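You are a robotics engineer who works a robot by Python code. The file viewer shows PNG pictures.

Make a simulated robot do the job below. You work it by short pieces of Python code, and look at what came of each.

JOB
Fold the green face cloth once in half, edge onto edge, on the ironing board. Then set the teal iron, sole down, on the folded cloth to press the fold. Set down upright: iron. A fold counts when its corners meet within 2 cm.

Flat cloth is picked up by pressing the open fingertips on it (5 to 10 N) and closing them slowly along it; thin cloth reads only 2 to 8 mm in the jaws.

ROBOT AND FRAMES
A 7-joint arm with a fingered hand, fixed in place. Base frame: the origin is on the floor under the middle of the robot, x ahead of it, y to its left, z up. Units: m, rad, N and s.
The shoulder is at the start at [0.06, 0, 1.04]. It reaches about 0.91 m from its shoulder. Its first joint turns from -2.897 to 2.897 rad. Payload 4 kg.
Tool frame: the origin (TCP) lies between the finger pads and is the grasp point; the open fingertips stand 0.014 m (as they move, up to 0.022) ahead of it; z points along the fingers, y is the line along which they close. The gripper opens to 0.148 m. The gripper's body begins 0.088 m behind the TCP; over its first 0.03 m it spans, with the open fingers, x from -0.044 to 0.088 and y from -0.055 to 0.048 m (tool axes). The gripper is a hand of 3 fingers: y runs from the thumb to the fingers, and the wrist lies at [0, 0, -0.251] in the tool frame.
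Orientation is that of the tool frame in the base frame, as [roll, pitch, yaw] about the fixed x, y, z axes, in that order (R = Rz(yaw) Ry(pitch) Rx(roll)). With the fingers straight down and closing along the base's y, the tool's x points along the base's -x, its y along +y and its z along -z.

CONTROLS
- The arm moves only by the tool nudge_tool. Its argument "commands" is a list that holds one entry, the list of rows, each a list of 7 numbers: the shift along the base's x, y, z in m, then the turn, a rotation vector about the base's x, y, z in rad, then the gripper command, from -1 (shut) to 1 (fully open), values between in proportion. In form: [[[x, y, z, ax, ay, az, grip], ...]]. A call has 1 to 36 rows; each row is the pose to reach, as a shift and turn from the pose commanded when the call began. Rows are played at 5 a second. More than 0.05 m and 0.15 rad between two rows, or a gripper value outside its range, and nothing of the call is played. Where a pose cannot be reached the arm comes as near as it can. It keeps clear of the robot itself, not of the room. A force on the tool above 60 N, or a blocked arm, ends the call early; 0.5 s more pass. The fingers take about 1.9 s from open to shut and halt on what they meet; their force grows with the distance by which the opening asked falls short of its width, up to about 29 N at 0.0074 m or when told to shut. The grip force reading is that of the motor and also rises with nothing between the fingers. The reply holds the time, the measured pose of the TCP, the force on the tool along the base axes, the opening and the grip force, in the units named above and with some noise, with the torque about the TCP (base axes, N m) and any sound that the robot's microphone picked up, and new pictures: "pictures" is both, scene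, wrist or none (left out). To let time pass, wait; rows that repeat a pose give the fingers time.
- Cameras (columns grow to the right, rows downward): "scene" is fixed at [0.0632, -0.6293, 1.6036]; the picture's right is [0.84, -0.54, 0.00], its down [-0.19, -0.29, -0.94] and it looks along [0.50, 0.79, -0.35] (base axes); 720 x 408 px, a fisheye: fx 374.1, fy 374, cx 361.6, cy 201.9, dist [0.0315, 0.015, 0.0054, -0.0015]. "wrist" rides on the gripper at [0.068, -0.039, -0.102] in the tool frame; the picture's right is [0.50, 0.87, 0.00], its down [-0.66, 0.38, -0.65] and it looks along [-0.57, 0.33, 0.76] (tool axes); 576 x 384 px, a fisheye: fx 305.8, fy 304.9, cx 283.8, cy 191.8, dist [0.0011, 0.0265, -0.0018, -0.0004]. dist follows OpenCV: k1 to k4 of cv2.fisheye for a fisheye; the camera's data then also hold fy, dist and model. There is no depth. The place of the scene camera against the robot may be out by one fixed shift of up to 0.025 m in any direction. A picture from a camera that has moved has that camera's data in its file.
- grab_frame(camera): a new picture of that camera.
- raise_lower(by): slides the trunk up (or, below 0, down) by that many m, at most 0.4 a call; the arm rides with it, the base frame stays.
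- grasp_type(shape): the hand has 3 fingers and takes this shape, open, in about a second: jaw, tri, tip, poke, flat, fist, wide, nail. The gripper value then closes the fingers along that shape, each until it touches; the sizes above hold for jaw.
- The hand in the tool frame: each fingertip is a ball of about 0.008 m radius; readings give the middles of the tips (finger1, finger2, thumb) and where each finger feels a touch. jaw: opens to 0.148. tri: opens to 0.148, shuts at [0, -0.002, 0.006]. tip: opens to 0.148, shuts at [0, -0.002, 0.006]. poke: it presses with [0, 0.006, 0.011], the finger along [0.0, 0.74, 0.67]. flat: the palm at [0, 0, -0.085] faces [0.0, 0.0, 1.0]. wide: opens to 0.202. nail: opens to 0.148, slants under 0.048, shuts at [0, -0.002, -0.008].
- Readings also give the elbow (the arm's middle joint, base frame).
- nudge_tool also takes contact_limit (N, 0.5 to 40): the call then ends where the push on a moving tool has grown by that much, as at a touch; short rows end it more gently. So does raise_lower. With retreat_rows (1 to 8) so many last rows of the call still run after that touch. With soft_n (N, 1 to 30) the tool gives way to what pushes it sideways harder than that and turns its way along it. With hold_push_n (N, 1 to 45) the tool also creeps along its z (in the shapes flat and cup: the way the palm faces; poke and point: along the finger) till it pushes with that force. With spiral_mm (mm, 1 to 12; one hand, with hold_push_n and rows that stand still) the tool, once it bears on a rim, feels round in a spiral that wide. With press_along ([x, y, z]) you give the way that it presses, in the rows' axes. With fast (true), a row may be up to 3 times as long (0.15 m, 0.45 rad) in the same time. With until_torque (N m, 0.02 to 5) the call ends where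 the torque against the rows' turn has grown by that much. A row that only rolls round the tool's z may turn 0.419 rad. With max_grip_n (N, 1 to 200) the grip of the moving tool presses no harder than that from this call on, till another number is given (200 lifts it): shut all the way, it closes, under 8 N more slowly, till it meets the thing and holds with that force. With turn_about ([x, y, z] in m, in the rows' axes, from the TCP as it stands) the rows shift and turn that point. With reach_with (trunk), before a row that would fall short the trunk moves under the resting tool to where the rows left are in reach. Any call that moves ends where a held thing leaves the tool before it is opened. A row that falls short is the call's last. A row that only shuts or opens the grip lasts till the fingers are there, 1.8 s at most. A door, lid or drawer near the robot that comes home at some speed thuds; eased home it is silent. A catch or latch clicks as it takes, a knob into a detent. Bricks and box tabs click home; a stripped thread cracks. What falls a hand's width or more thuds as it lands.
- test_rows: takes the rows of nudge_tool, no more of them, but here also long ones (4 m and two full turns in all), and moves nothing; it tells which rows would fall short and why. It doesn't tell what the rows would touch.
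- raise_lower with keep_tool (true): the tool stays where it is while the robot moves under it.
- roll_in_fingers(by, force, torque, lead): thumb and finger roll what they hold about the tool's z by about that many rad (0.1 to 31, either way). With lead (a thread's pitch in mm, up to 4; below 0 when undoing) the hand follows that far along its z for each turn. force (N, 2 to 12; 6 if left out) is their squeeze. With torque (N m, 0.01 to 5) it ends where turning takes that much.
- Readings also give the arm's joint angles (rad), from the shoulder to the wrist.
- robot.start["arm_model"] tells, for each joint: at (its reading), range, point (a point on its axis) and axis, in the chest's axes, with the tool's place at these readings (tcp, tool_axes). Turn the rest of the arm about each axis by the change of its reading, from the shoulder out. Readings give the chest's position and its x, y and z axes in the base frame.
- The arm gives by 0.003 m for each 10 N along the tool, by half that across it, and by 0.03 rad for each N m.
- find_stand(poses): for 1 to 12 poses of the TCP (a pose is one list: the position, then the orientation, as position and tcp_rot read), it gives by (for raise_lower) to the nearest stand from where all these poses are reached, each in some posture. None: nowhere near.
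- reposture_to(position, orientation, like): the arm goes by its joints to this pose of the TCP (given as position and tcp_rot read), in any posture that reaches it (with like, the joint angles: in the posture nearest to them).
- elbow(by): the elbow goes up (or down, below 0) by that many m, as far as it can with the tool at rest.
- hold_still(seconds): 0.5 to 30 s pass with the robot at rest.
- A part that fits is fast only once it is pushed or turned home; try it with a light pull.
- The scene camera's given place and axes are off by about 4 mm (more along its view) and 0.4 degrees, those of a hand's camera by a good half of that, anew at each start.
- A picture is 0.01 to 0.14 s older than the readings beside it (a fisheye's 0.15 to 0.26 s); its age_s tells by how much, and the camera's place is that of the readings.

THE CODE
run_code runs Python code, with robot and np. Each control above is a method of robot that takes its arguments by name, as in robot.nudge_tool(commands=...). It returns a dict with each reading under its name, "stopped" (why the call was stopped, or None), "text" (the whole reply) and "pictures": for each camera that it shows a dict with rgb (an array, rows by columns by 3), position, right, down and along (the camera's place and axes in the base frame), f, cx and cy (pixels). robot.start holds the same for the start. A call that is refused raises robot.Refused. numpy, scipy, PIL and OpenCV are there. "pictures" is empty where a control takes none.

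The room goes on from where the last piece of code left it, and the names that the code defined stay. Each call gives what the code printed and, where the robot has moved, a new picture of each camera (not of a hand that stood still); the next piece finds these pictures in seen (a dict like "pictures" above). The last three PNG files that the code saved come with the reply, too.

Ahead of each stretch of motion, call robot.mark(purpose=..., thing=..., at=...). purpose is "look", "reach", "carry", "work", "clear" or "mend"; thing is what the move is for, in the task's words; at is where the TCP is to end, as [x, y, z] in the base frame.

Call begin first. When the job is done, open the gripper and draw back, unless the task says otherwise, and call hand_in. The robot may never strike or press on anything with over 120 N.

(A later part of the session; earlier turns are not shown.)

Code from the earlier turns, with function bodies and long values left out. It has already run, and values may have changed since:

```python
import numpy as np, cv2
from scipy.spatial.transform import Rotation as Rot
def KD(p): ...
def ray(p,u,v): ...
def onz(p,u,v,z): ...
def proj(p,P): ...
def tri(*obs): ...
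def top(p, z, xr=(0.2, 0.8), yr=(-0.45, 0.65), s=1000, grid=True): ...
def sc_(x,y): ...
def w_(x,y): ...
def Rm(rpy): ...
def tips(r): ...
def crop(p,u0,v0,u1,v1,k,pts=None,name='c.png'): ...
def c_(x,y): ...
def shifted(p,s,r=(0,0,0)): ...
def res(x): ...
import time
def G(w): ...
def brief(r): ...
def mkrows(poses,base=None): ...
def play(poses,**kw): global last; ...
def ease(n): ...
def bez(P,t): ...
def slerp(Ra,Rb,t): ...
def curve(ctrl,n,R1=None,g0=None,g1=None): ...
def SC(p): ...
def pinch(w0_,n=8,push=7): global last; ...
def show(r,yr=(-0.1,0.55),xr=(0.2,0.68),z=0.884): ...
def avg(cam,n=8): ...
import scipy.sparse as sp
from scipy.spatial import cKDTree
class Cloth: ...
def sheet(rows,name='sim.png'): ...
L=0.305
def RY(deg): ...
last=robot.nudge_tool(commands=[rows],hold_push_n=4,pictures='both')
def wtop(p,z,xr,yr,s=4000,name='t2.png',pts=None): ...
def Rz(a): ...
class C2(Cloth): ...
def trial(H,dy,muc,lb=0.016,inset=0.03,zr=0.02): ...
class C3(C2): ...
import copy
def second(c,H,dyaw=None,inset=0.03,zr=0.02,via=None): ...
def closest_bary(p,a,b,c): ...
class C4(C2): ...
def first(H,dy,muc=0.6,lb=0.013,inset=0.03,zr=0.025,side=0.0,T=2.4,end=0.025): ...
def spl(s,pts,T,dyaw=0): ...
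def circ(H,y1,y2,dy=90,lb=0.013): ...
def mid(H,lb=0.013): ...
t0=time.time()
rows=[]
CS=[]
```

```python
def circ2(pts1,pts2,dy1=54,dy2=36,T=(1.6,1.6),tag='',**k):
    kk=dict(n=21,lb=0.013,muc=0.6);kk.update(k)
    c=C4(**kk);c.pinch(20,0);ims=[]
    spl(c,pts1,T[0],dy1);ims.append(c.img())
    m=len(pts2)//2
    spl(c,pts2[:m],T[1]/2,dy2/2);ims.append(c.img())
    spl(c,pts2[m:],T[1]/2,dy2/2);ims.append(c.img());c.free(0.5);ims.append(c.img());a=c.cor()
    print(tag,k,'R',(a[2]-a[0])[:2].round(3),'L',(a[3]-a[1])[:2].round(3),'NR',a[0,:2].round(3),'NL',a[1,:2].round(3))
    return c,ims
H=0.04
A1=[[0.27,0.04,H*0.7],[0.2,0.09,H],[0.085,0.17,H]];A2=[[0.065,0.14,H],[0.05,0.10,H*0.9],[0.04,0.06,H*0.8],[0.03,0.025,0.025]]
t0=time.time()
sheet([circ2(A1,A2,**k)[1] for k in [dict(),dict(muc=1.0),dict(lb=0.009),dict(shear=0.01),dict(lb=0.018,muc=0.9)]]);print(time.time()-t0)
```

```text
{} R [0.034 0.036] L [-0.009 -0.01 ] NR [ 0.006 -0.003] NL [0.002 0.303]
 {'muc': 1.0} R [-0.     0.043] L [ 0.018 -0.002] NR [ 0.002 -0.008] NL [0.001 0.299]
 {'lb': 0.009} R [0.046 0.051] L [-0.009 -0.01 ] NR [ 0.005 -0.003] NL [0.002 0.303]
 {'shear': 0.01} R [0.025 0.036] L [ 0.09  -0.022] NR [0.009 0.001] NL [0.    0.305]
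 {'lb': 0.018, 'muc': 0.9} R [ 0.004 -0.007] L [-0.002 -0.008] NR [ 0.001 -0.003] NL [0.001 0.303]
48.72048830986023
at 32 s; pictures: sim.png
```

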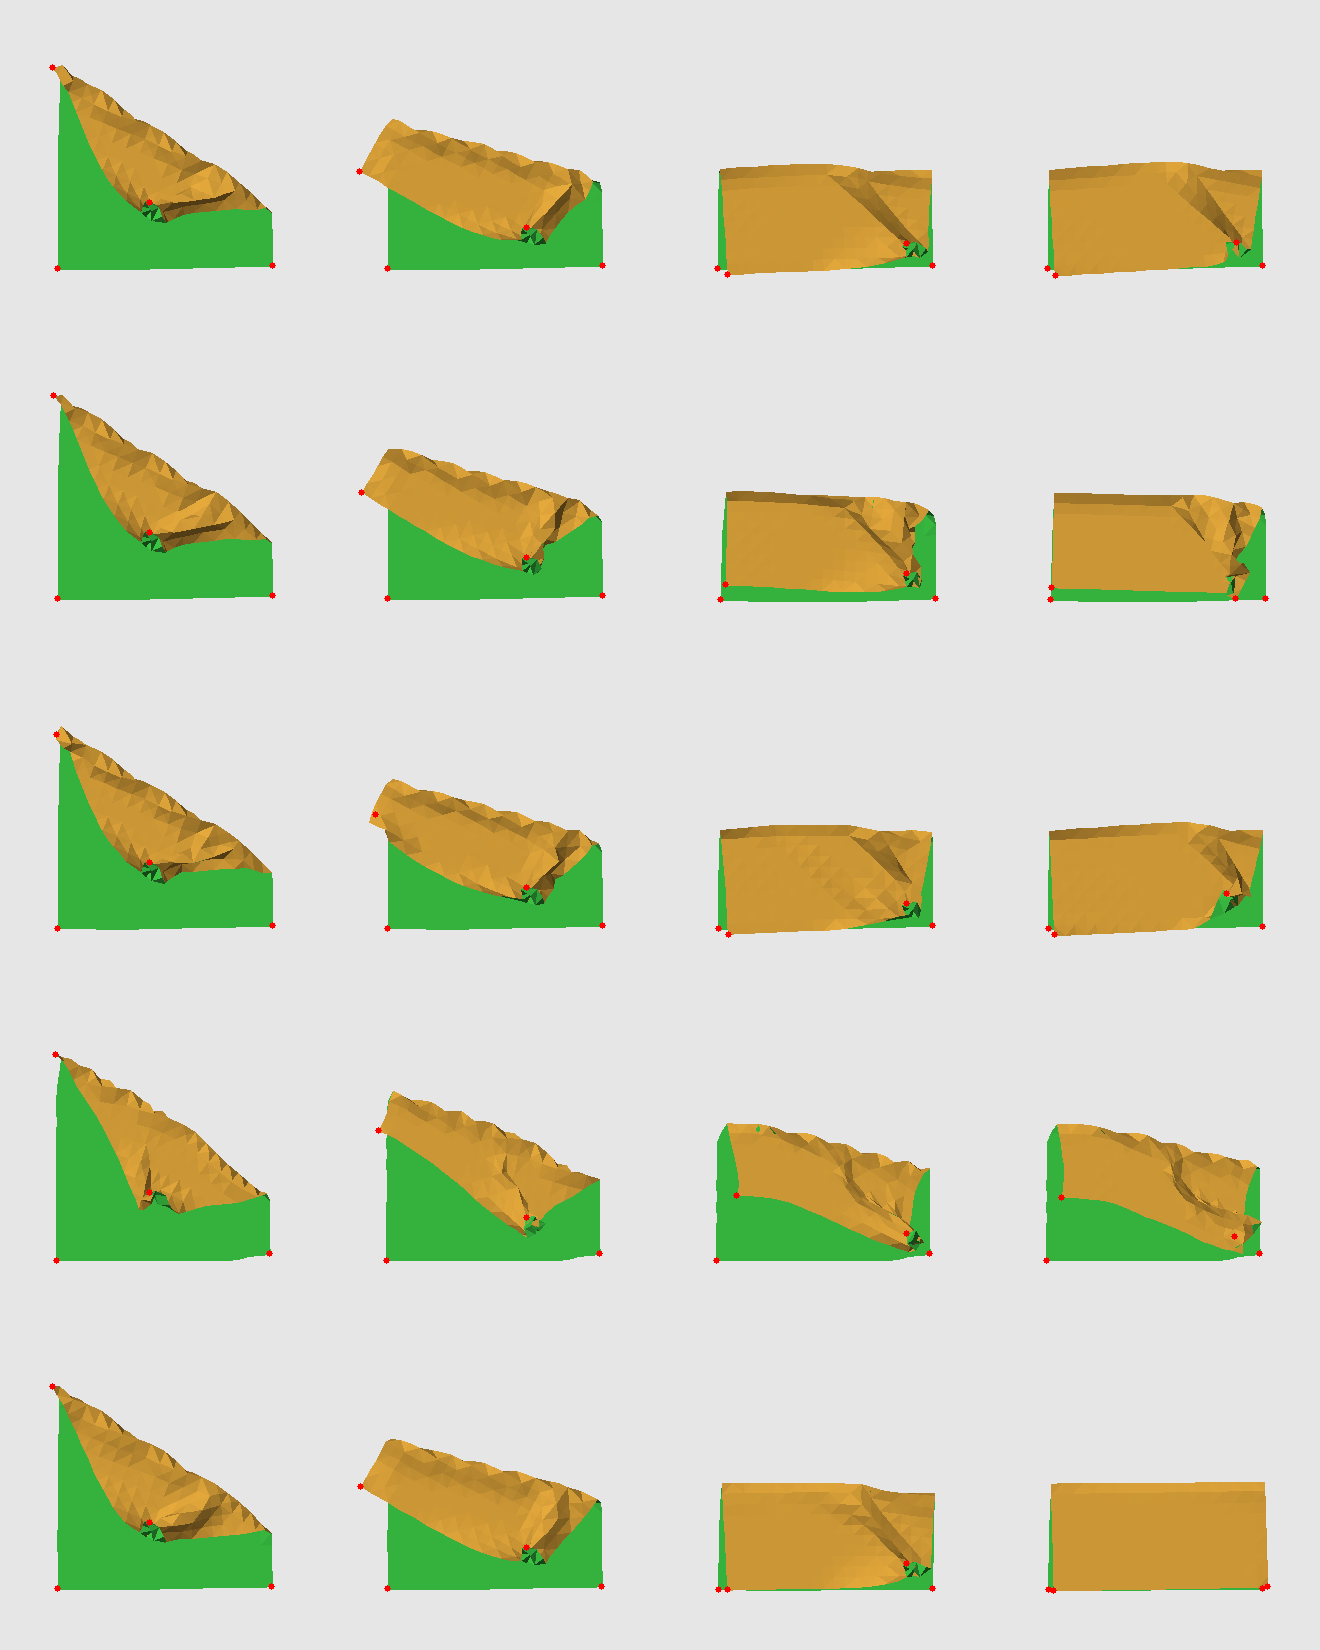

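```python
def spl2(s,pts,T,dR):
    from scipy.interpolate import CubicSpline
    P=np.array([s.p.copy()]+list(pts),float);d=np.r_[0,np.cumsum(np.linalg.norm(np.diff(P,axis=0),axis=1))];cs=CubicSpline(d/d[-1],P,bc_type='natural');off=s.off
    ts=0.5-0.5*np.cos(np.pi*np.linspace(0,1,101));B=np.array([cs(t)+off@slerp(np.eye(3),dR,t).T for t in ts])
    def path(t):
        x=t*100;i=min(int(x),99);return B[i]+(B[i+1]-B[i])*(x-i)
    s.traj(path,T);s.p=P[-1];s.off=off@dR.T
t0=time.time();rows=[]
for lb in (0.011,0.014):
    c0=C4(n=21,lb=lb,muc=0.7);c0.pinch(20,0);spl(c0,[[0.27,0.04,0.028],[0.2,0.085,0.04],[0.085,0.16,0.04]],1.6,45)
    r1=[];r2=[]
    for dy,tilt,zr,ins in [(45,0,0.045,0.035),(45,25,0.03,0.033),(45,25,0.05,0.038),(0,25,0.04,0.035),(45,45,0.03,0.033)]:
        c=copy.deepcopy(c0);dR=Rot.from_rotvec(np.radians(tilt)*np.array([1,-1,0])/np.sqrt(2)).as_matrix()@Rz(dy)
        spl2(c,[[0.06,0.12,0.04],[0.045,0.075,0.04],[ins,ins,zr]],1.4,dR);r1.append(c.img());c.free(0.5);r2.append(c.img());a=c.cor()
        print(lb,dy,tilt,zr,'R',(a[2]-a[0])[:2].round(3),'L',(a[3]-a[1])[:2].round(3))
    rows+=[r1,r2]
sheet(rows);print(time.time()-t0)
```

```text
0.011 45 0 0.045 R [0.029 0.041] L [-0.001 -0.007]
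0.011 45 25 0.03 R [0.036 0.057] L [ 0.003 -0.005]
0.011 45 25 0.05 R [0.037 0.054] L [ 0.009 -0.003]
0.011 0 25 0.04 R [0.019 0.021] L [0.025 0.006]
0.011 45 45 0.03 R [0.036 0.009] L [ 0.009 -0.003]
0.014 45 0 0.045 R [0.037 0.048] L [-0.002 -0.006]
0.014 45 25 0.03 R [0.005 0.024] L [ 0.    -0.005]
0.014 45 25 0.05 R [-0.004  0.02 ] L [ 0.006 -0.003]
0.014 0 25 0.04 R [0.    0.064] L [0.024 0.007]
0.014 45 45 0.03 R [0.006 0.027] L [ 0.007 -0.002]
75.47103333473206
at 32 s; pictures: sim.png
```

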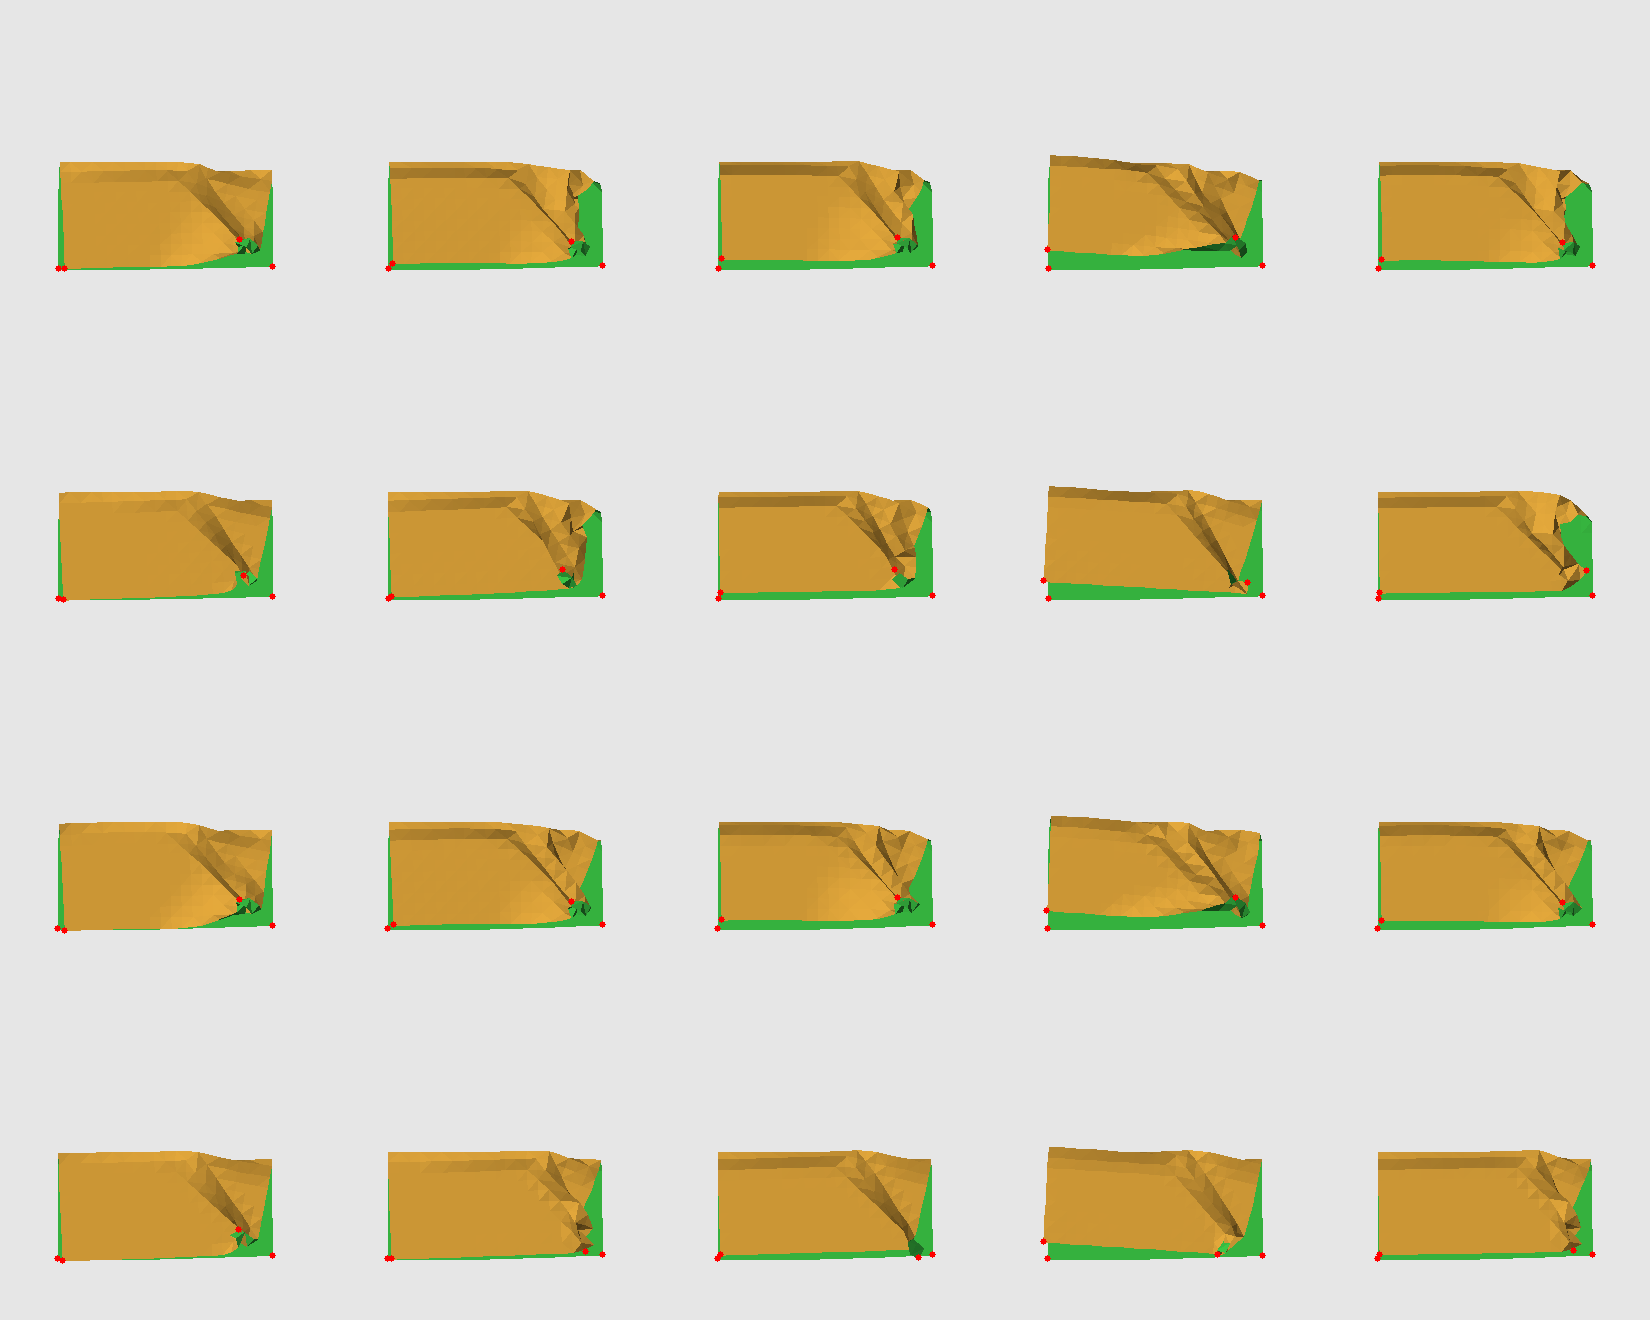

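```python
def full(pts,dy,T=3.2,split=3,**k):
    kk=dict(n=21,lb=0.012,muc=0.7);kk.update(k);c=C4(**kk);c.pinch(20,0);ims=[]
    spl(c,pts[:split],T/2,dy[0]);ims.append(c.img());spl(c,pts[split:],T/2,dy[1]);ims.append(c.img());c.free(0.4);ims.append(c.img());a=c.cor()
    print(pts[split-1],dy,k,'R',(a[2]-a[0])[:2].round(3),'L',(a[3]-a[1])[:2].round(3));return ims
t0=time.time();rows=[]
for H,m,dy in [(0.035,(0.10,0.125),(45,45)),(0.035,(0.10,0.125),(40,75)),(0.035,(0.10,0.15),(40,60)),(0.055,(0.10,0.135),(45,45))]:
    pts=[[0.265,0.033,H*0.75],[0.19,0.035+0.3*m[1],H],[m[0],m[1],H],[0.058,0.68*m[1],H],[0.033,0.033,0.03]]
    rows.append(full(pts,dy)+full(pts,dy,muc=1.0,shear=0.1))
sheet(rows);print(time.time()-t0)
```

```text
[0.1, 0.125, 0.035] (45, 45) {} R [0.052 0.037] L [ 0.034 -0.007]
[0.1, 0.125, 0.035] (45, 45) {'muc': 1.0, 'shear': 0.1} R [-0.015  0.016] L [ 0.112 -0.022]
[0.1, 0.125, 0.035] (40, 75) {} R [0.046 0.005] L [ 0.061 -0.012]
[0.1, 0.125, 0.035] (40, 75) {'muc': 1.0, 'shear': 0.1} R [0.011 0.011] L [ 0.11  -0.025]
[0.1, 0.15, 0.035] (40, 60) {} R [ 0.004 -0.005] L [ 0.    -0.007]
[0.1, 0.15, 0.035] (40, 60) {'muc': 1.0, 'shear': 0.1} R [0.002 0.008] L [ 0.085 -0.011]
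[0.1, 0.135, 0.055] (45, 45) {} R [0.048 0.064] L [ 0.083 -0.015]
[0.1, 0.135, 0.055] (45, 45) {'muc': 1.0, 'shear': 0.1} R [0.003 0.038] L [ 0.104 -0.013]
65.12200117111206
at 32 s; pictures: sim.png
```

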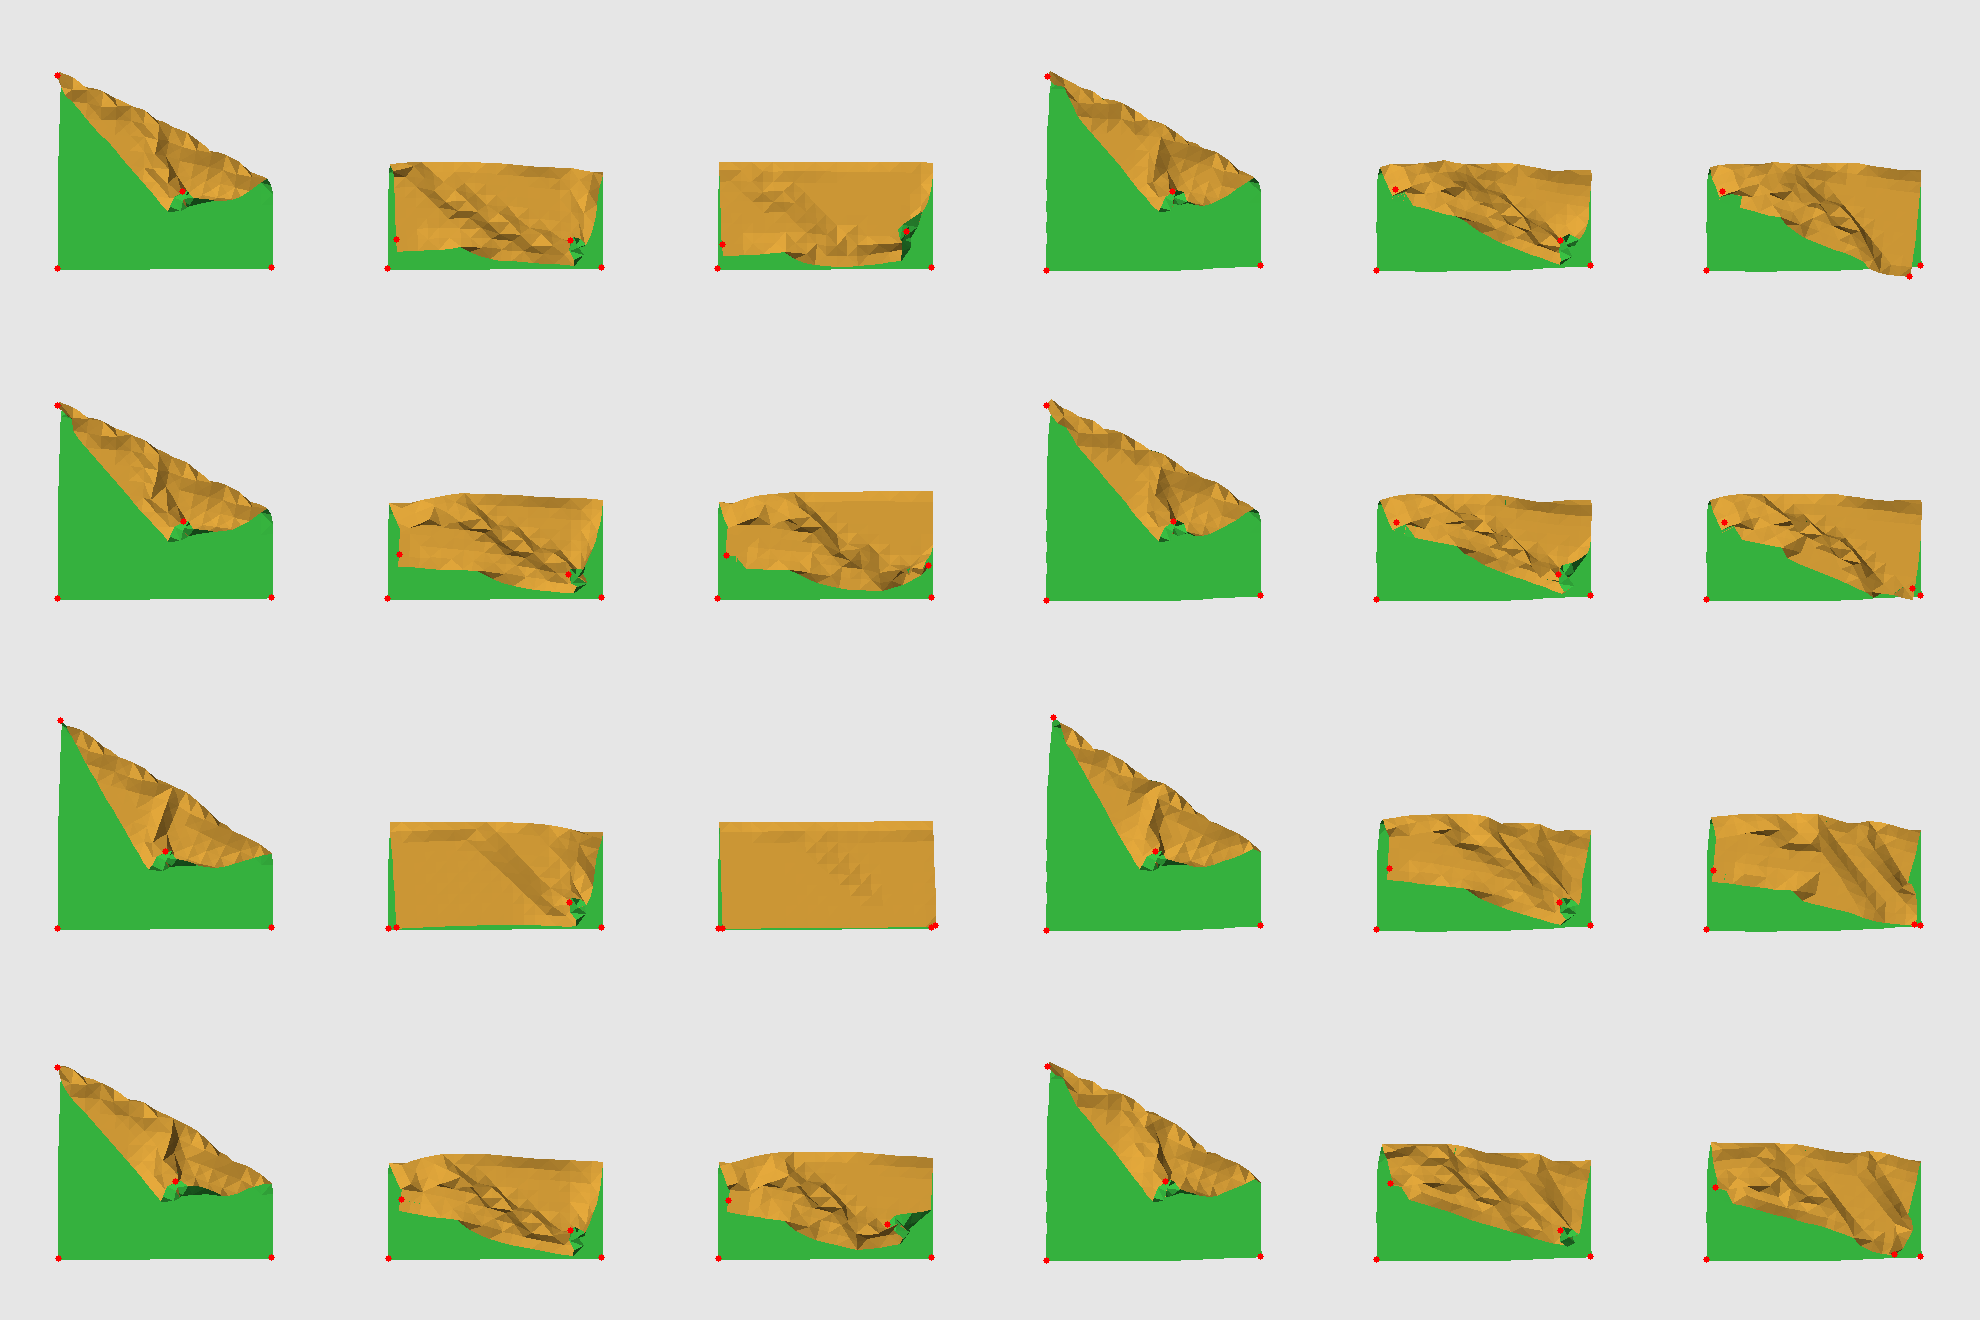

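```python
t0=time.time();rows=[]
for H,m,m2,dy in [(0.035,(0.085,0.17),(0.05,0.10),(54,40)),(0.035,(0.07,0.18),(0.04,0.11),(54,40)),(0.035,(0.08,0.2),(0.05,0.11),(54,40)),(0.035,(0.085,0.17),(0.05,0.10),(80,15)),(0.025,(0.08,0.18),(0.045,0.11),(65,30))]:
    pts=[[0.265,0.04,H*0.8],[0.19,0.04+0.33*m[1],H],[m[0],m[1],H],[*m2,H],[0.033,0.033,0.028]]
    rows.append(full(pts,dy,lb=0.011)+full(pts,dy,muc=1.0,shear=0.1))
sheet(rows);print(time.time()-t0)
```

```text
[0.085, 0.17, 0.035] (54, 40) {'lb': 0.011} R [0.053 0.066] L [-0.001 -0.005]
[0.085, 0.17, 0.035] (54, 40) {'muc': 1.0, 'shear': 0.1} R [0.002 0.012] L [ 0.076 -0.   ]
[0.07, 0.18, 0.035] (54, 40) {'lb': 0.011} R [0.05  0.068] L [ 0.    -0.002]
[0.07, 0.18, 0.035] (54, 40) {'muc': 1.0, 'shear': 0.1} R [0.004 0.046] L [ 0.062 -0.001]
[0.08, 0.2, 0.035] (54, 40) {'lb': 0.011} R [0.045 0.07 ] L [ 0.032 -0.001]
[0.08, 0.2, 0.035] (54, 40) {'muc': 1.0, 'shear': 0.1} R [0.03  0.013] L [ 0.109 -0.021]
[0.085, 0.17, 0.035] (80, 15) {'lb': 0.011} R [0.038 0.04 ] L [ 0.002 -0.006]
[0.085, 0.17, 0.035] (80, 15) {'muc': 1.0, 'shear': 0.1} R [0.008 0.01 ] L [ 0.113 -0.037]
[0.08, 0.18, 0.025] (65, 30) {'lb': 0.011} R [ 0.    -0.001] L [-0.001 -0.005]
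[0.08, 0.18, 0.025] (65, 30) {'muc': 1.0, 'shear': 0.1} R [0.036 0.059] L [ 0.127 -0.035]
84.39278841018677
at 32 s; pictures: sim.png
```

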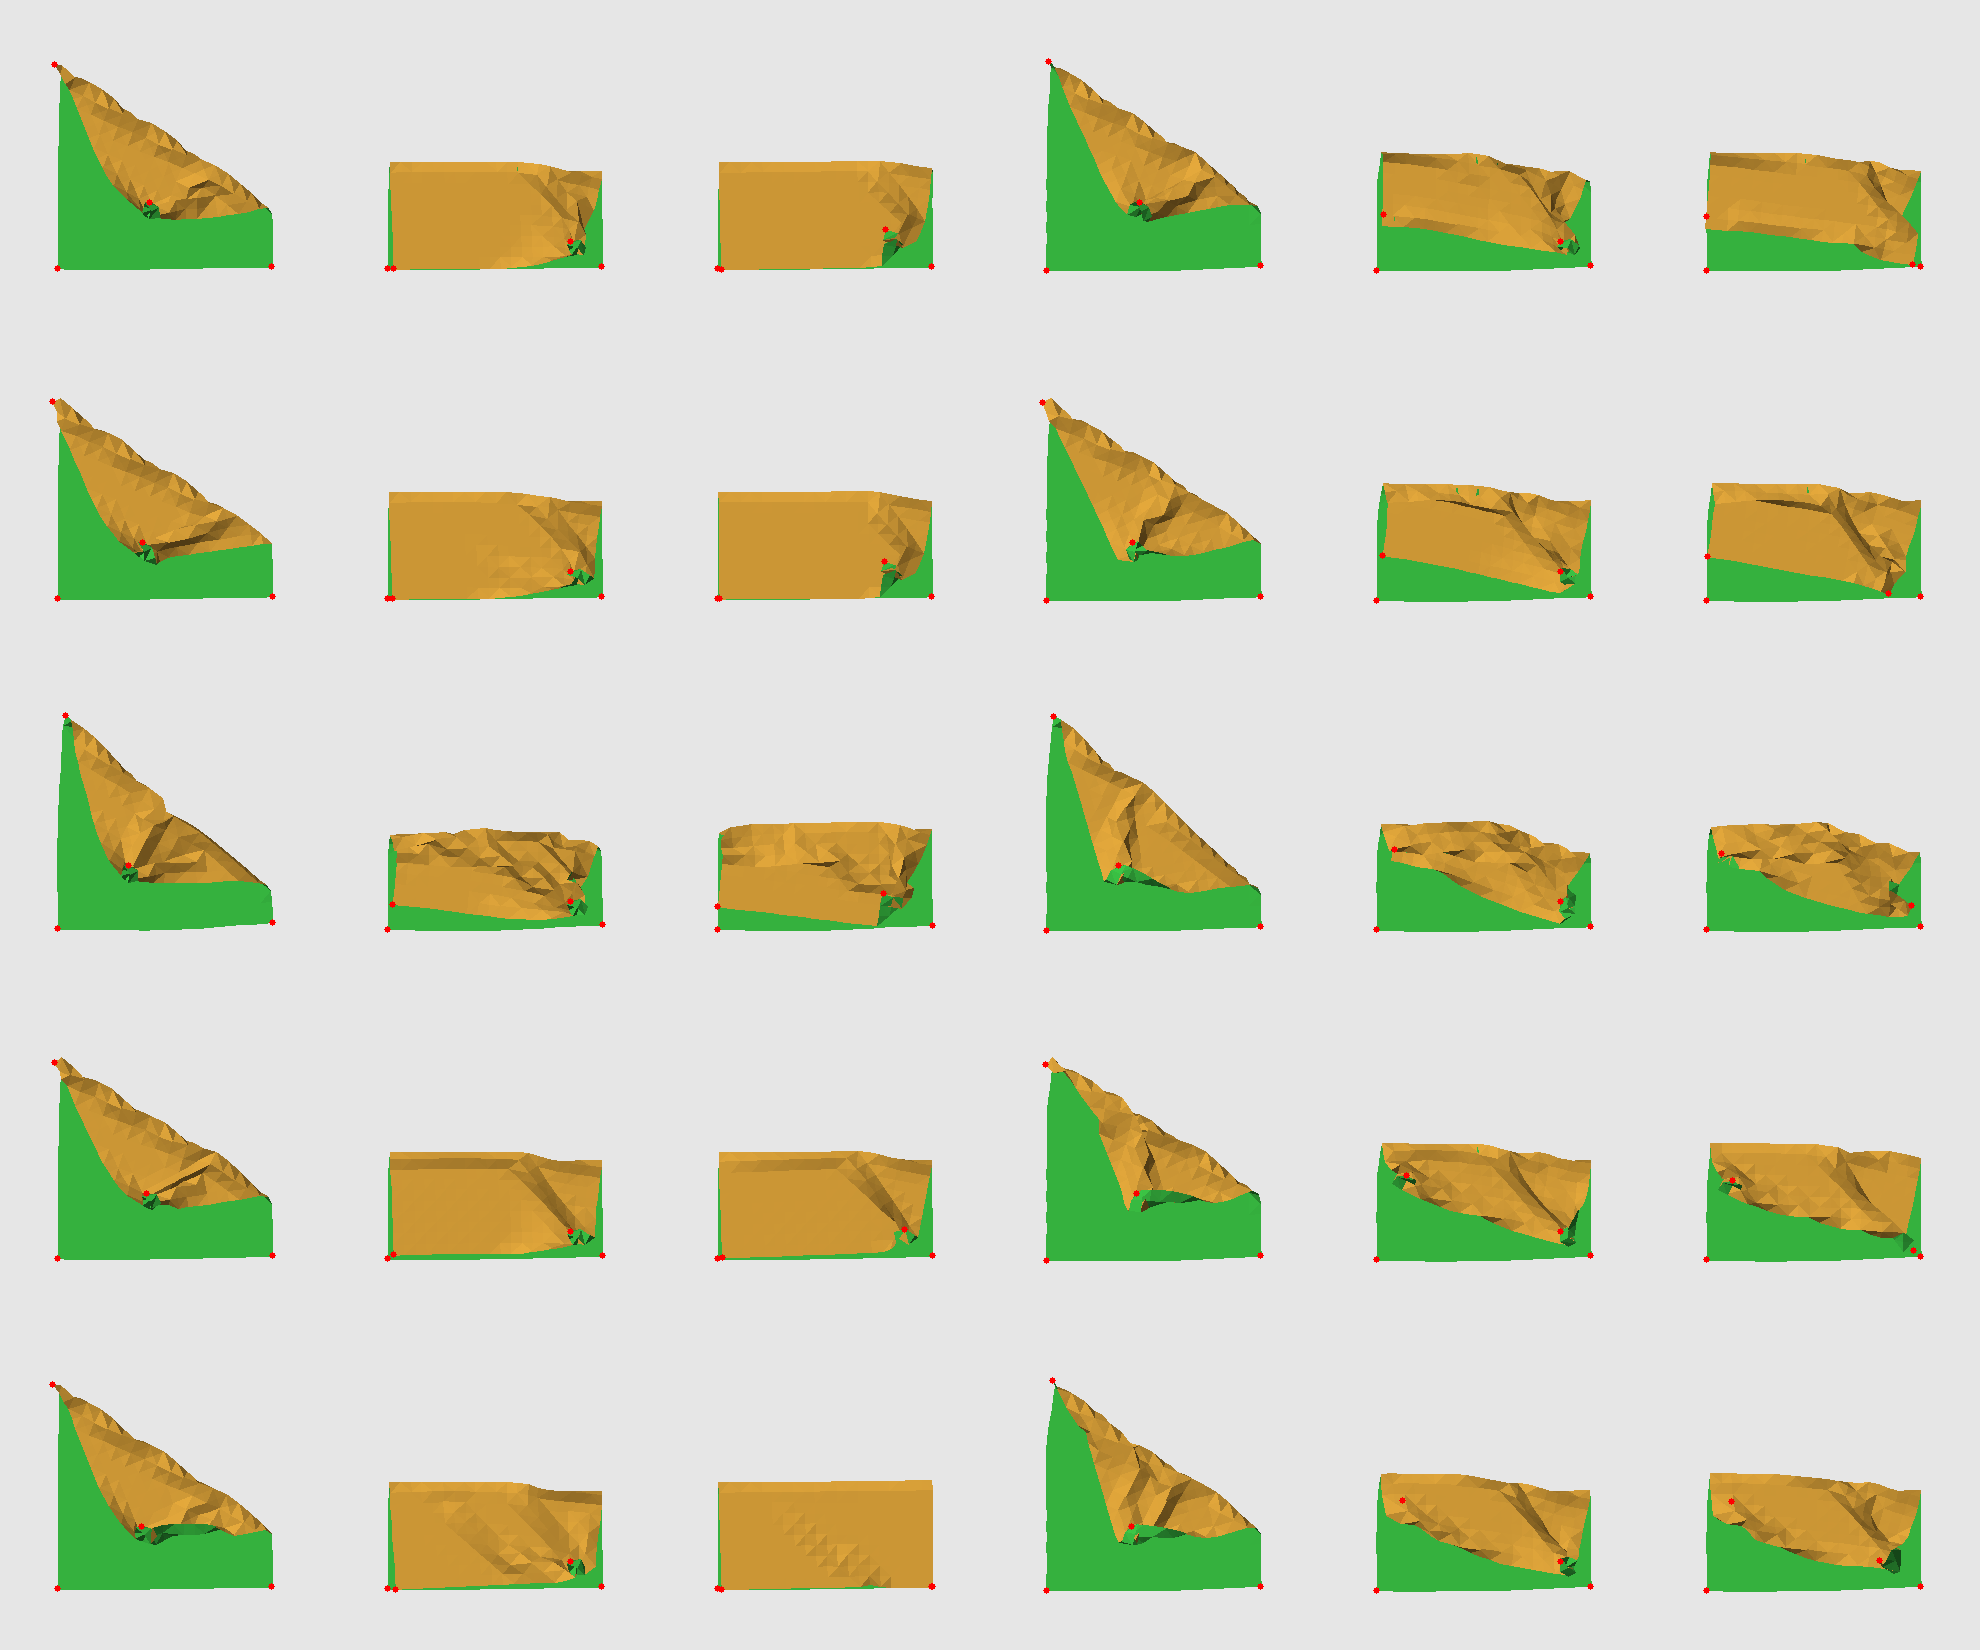

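```python
robot.mark(purpose='work',thing='green face cloth',at=[0.614,0.18,0.912])
p0=np.array(last['position'])
r=play(curve([p0+[0.003,0,0.018],[0.60,0.17,0.912],[0.614,0.18,0.912]],7,RY(-64),-1,-1))
show(r,yr=(0.0,0.55),xr=(0.2,0.68),z=0.883)
```

```text
{'time': 33.7, 'stopped': None, 'position': [0.6157, 0.1782, 0.9099], 'tcp_rot': [3.141, 0.001, 2.021], 'force': [-0.3, 0.3, -0.7], 'torque': [0.02, 0.03, 0.01], 'gripper_width': 0.019, 'grasp_force': 28.8}
at 34 s; pictures: scene, wrist, t1.png, t2.png, c.png
```

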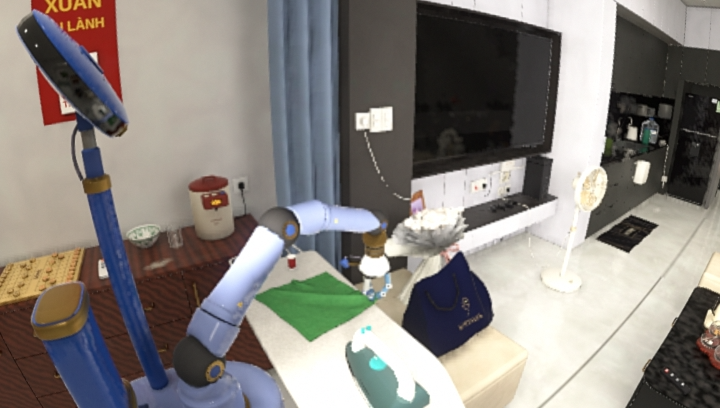

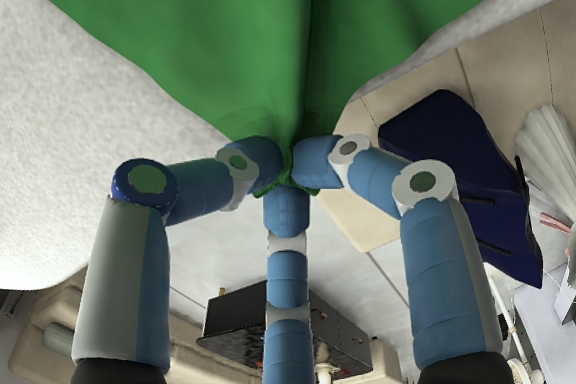

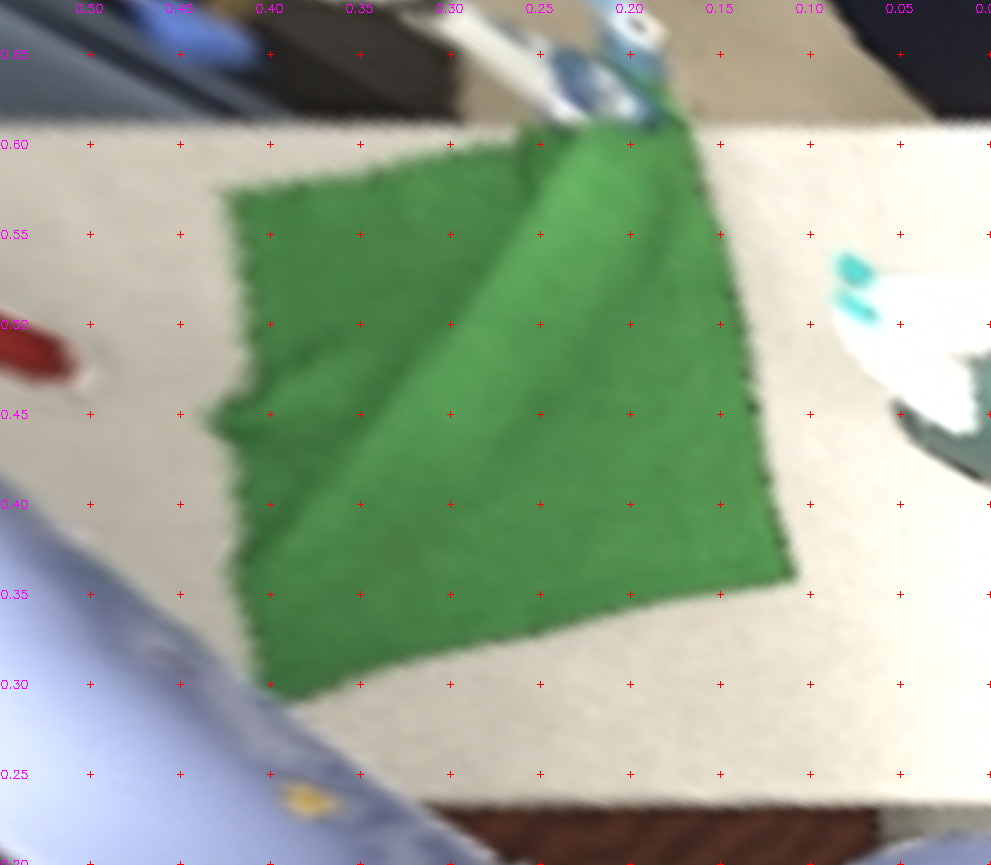

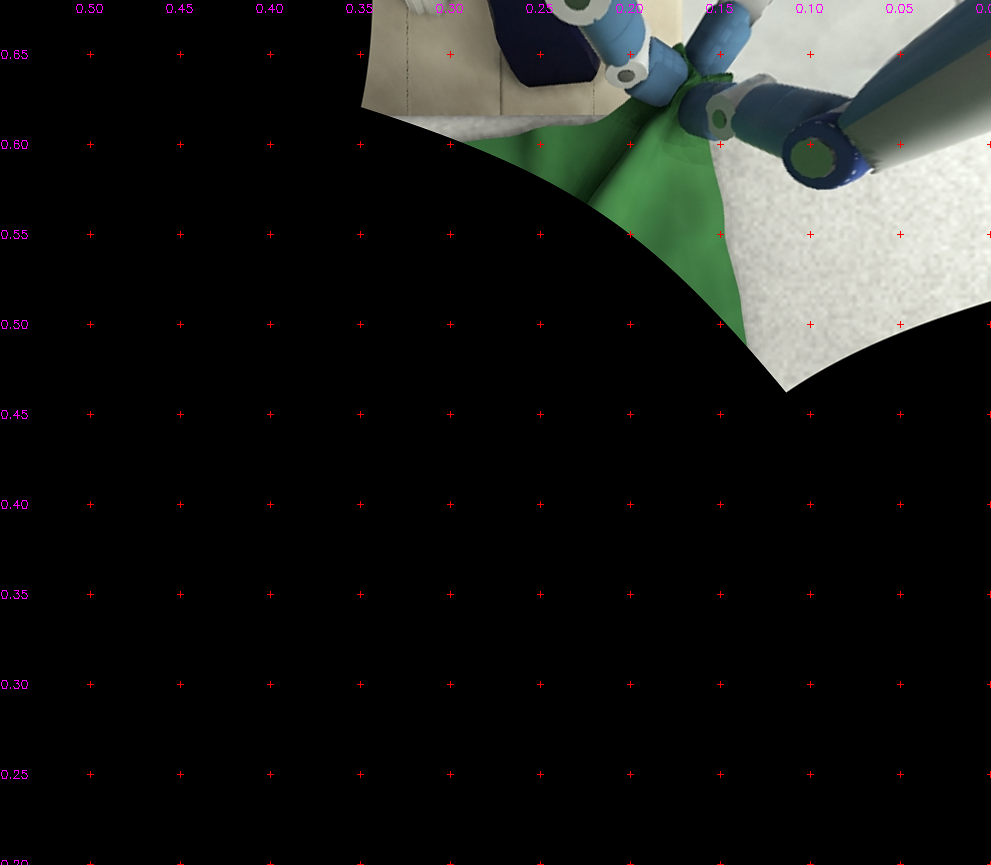

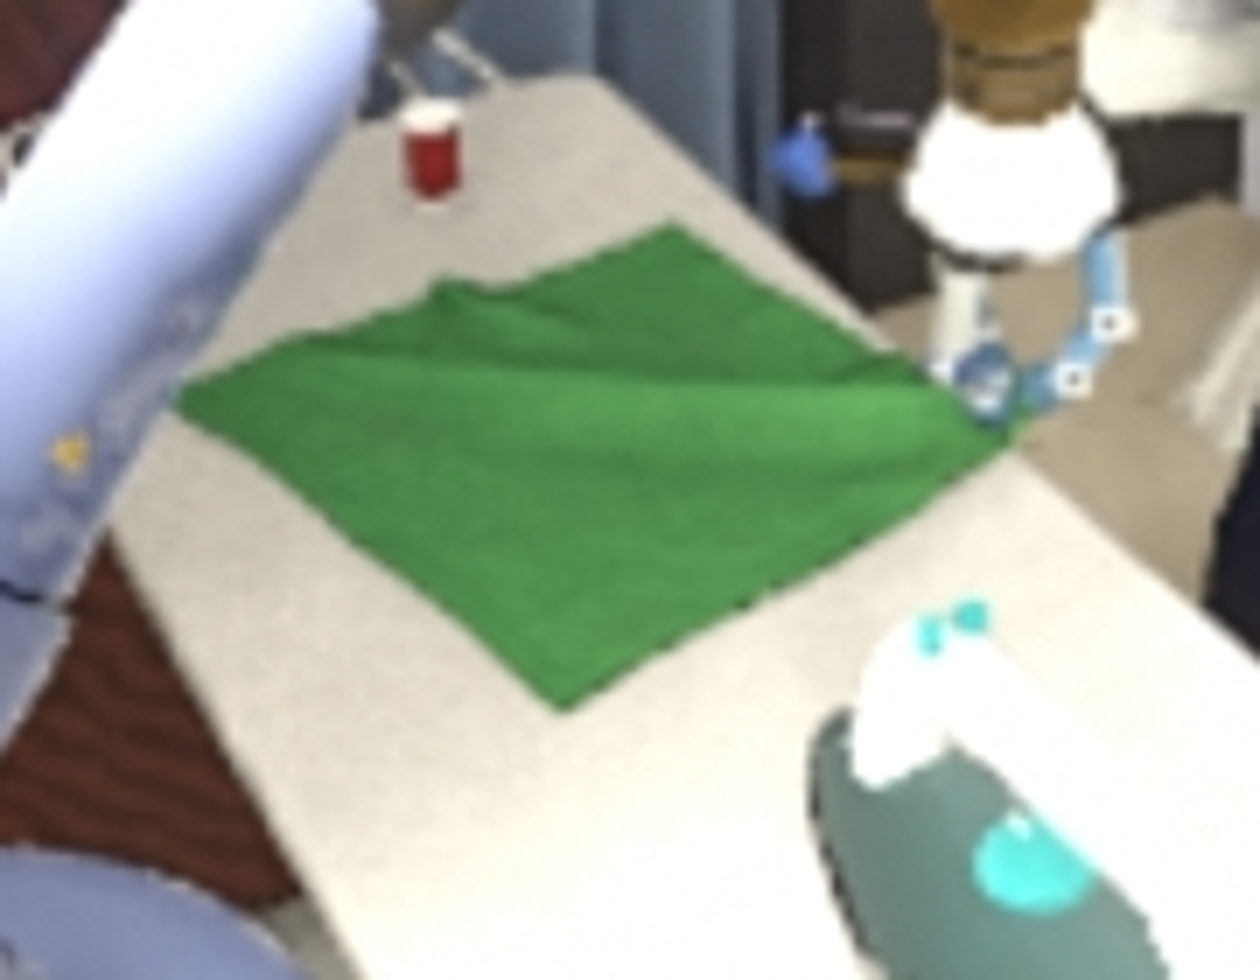

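```python
Z0=0.883
def state(**k):
    kk=dict(n=21,lb=0.012,muc=0.7);kk.update(k);c=C4(**kk);n=21
    c.pinch(20,0)
    a=11;Rr=Rz(a);c.X=c.X@Rr.T+[0.357,0.108,0];c.off=c.off@Rr.T;c.p=c.X[c.hold[:3]].mean(0)
    def dist(P,A,B):
        A=np.array(A);B=np.array(B);t=np.clip((P-A)@(B-A)/((B-A)@(B-A)),0,1);return np.linalg.norm(P-A-t[:,None]*(B-A),axis=1)
    c.X[:,2]+=0.012*np.exp(-(dist(c.U,[0.26,0.04],[0.08,0.30])/0.022)**2)+0.012*np.exp(-(dist(c.U,[0.175,0.25],[0.16,0.305])/0.016)**2)
    h0=c.hold;off=c.off;idx=np.r_[h0,0,n-1,n*n-1,10,10*n];X0=c.X[idx].copy()
    X1=np.vstack([np.array([0.6157,0.178,0.016])+off,[0.357,0.108,0],[0.288,0.405,0],[0.574,0.426,0],[0.329,0.258,0],[0.507,0.137,0]])
    c.hold=idx;c.traj(lambda t:X0+(X1-X0)*min(1,t*1.5),0.35);c.hold=h0;c.off=off;c.p=np.array([0.6157,0.178,0.016]);c.run(lambda t:np.array([0.6157,0.178,0.016]),0.4);return c
NR=np.array([0.357,0.108]);ex=np.array([np.cos(np.radians(12)),np.sin(np.radians(12))]);ey=np.array([-ex[1],ex[0]])
def CF(a,b,h): return [*(NR+a*ex+b*ey),h]
def go2(c,pts,dy,T=3.2,split=3):
    c=copy.deepcopy(c);I=lambda:c.img(c=(0.45,0.27));ims=[I()];pts=[CF(*p) for p in pts]
    spl(c,pts[:split],T/2,dy[0]);ims.append(I());spl(c,pts[split:],T/2,dy[1]);ims.append(I());c.free(0.4);ims.append(I());a=c.cor()
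    print('R',(a[2]-a[0])[:2].round(3),'L',(a[3]-a[1])[:2].round(3),'NR',a[0,:2].round(3),'NL',a[1,:2].round(3));return ims
t0=time.time();H=0.035
ca=state();cb=state(muc=0.9,lb=0.014);print(ca.cor().round(3))
P1=[[0.255,0.04,H*0.8],[0.19,0.095,H],[0.07,0.17,H],[0.04,0.105,H],[0.033,0.033,0.028]]
P2=[[0.255,0.035,H*0.8],[0.18,0.085,H],[0.055,0.155,H],[0.03,0.10,H],[0.033,0.033,0.028]]
sheet([go2(c,P,(54,40)) for c in (ca,cb) for P in (P1,P2)]);print(time.time()-t0)
```

```text
[[0.358 0.106 0.   ]
 [0.295 0.405 0.   ]
 [0.626 0.171 0.016]
 [0.584 0.431 0.   ]]
R [0.01  0.033] L [0.066 0.005] NR [0.359 0.105] NL [0.295 0.405]
R [-0.     0.012] L [ 0.058 -0.002] NR [0.359 0.105] NL [0.295 0.405]
R [0.008 0.036] L [0.051 0.002] NR [0.359 0.104] NL [0.299 0.406]
R [0.012 0.026] L [0.045 0.003] NR [0.358 0.104] NL [0.298 0.406]
39.97059464454651
at 34 s; pictures: sim.png
```

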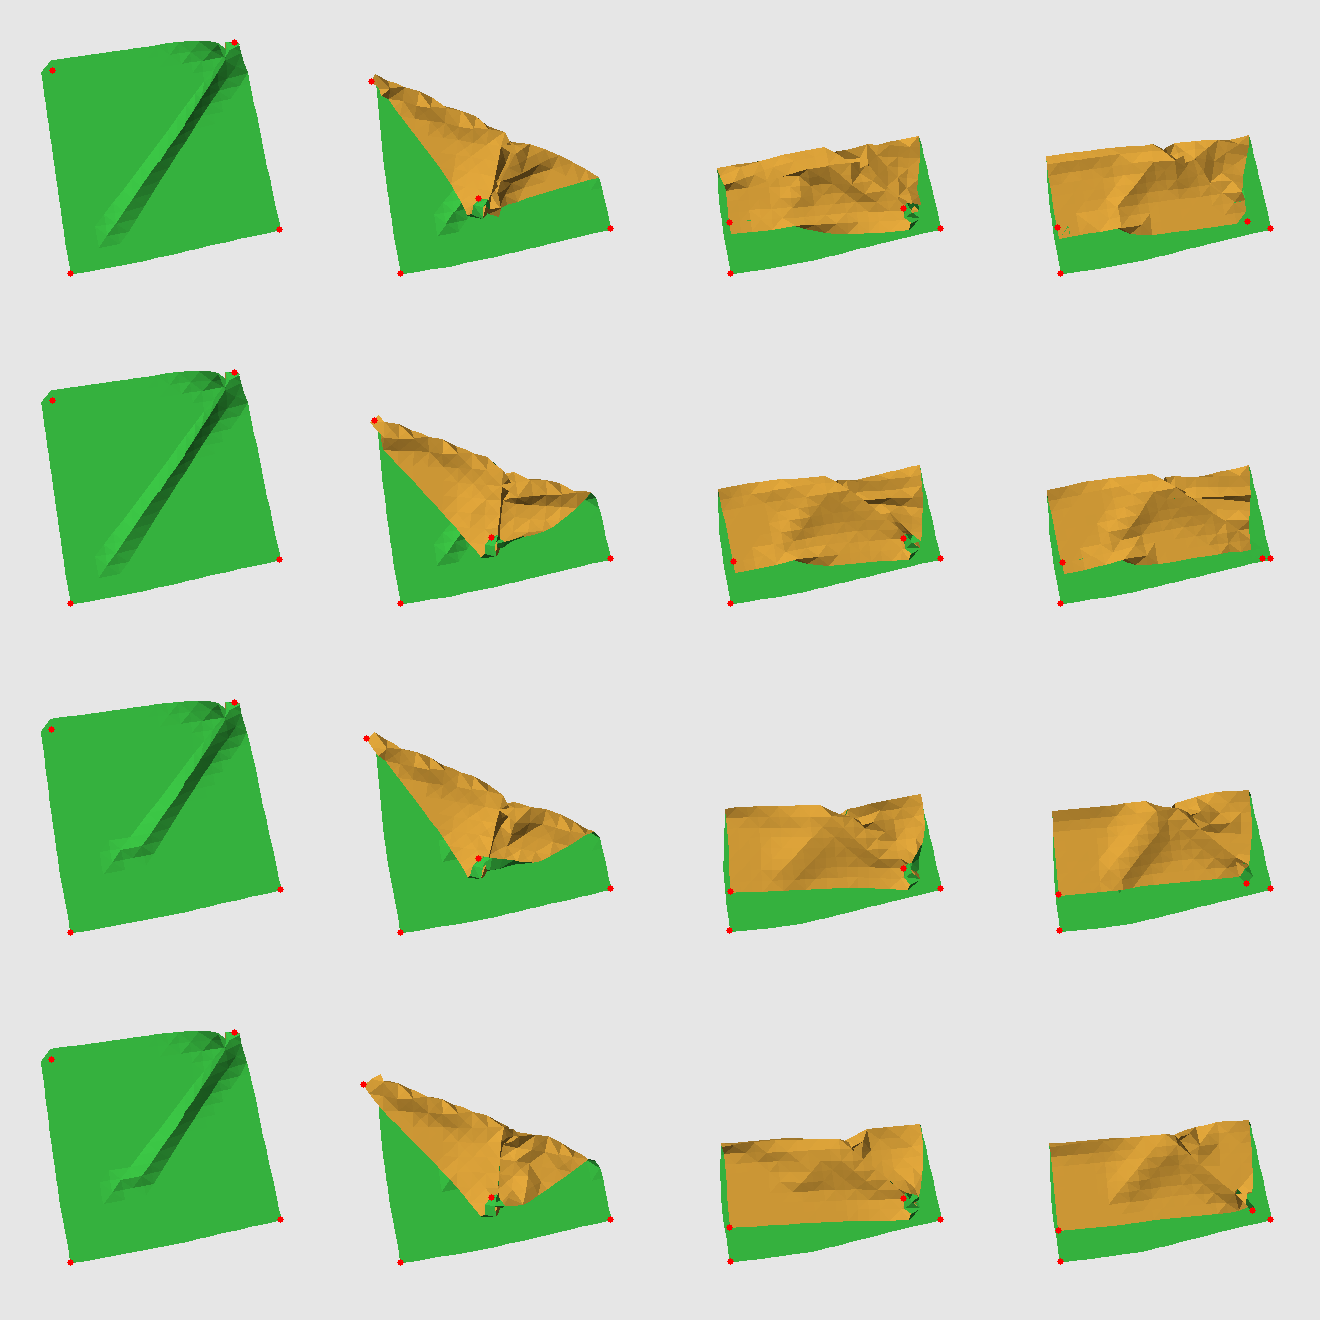

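```python
def zone(c,q,r=0.058):
    c.zn[:]=-1;c.zt[:]=-2;c.zn[np.linalg.norm(c.U-q,axis=1)<r]=0;c.zt[np.linalg.norm(c.CU-q,axis=1)<r]=0
def seqA(c0,d,rot,fold=True):
    c=copy.deepcopy(c0);I=lambda:c.img(c=(0.45,0.27));ims=[I()];n=21
    zone(c,np.array([0,0.]));c.hold=np.array([0,3*n+1,n+3]);c.p=c.X[c.hold].mean(0);c.off=c.X[c.hold]-c.p
    spl(c,[c.p+[d[0]/2,d[1]/2,0],c.p+[*d,0]],0.9,rot);ims.append(I());a=c.cor().copy();print('flat',a[:,:2].round(3).tolist(),'diag',np.linalg.norm(a[0]-a[3]).round(3),np.linalg.norm(a[1]-a[2]).round(3),'zmax',c.X[:,2].max().round(3))
    if not fold: return ims
    c.pinch(0,0);ims.append(I());O=a[2,:2];e1=(a[0]-a[2])[:2];e1/=np.linalg.norm(e1);e2=np.array([e1[1],-e1[0]]);H=0.035
    pts=[[*(O+p[0]*e1+p[1]*e2),p[2]] for p in [[0.265,0.04,H*0.8],[0.19,0.098,H],[0.07,0.175,H],[0.04,0.11,H],[0.033,0.033,0.028]]]
    spl(c,pts[:3],1.6,-54);ims.append(I());spl(c,pts[3:],1.6,-40);c.free(0.4);ims.append(I());a=c.cor();print('   R',(a[0]-a[2])[:2].round(3),'L',(a[1]-a[3])[:2].round(3));return ims
t0=time.time()
c1=copy.deepcopy(ca);spl(c1,[[0.61,0.175,0.012],[0.603,0.172,0.008]],0.4);c1.free(0.4)
sheet([seqA(c1,(-0.04,-0.015),-6),seqA(c1,(-0.065,-0.015),-10),seqA(c1,(-0.06,-0.04),-8)]);print(time.time()-t0)
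```

```text
flat [[0.316, 0.093], [0.292, 0.4], [0.579, 0.144], [0.583, 0.422]] diag 0.424 0.385 zmax 0.018
   R [-0.014  0.041] L [-0.094  0.024]
flat [[0.289, 0.094], [0.287, 0.402], [0.555, 0.126], [0.579, 0.403]] diag 0.424 0.385 zmax 0.018
   R [0.024 0.027] L [-0.087  0.034]
flat [[0.295, 0.068], [0.274, 0.376], [0.56, 0.119], [0.566, 0.394]] diag 0.424 0.385 zmax 0.017
   R [0.011 0.072] L [-0.121  0.024]
41.38968634605408
at 34 s; pictures: sim.png
```

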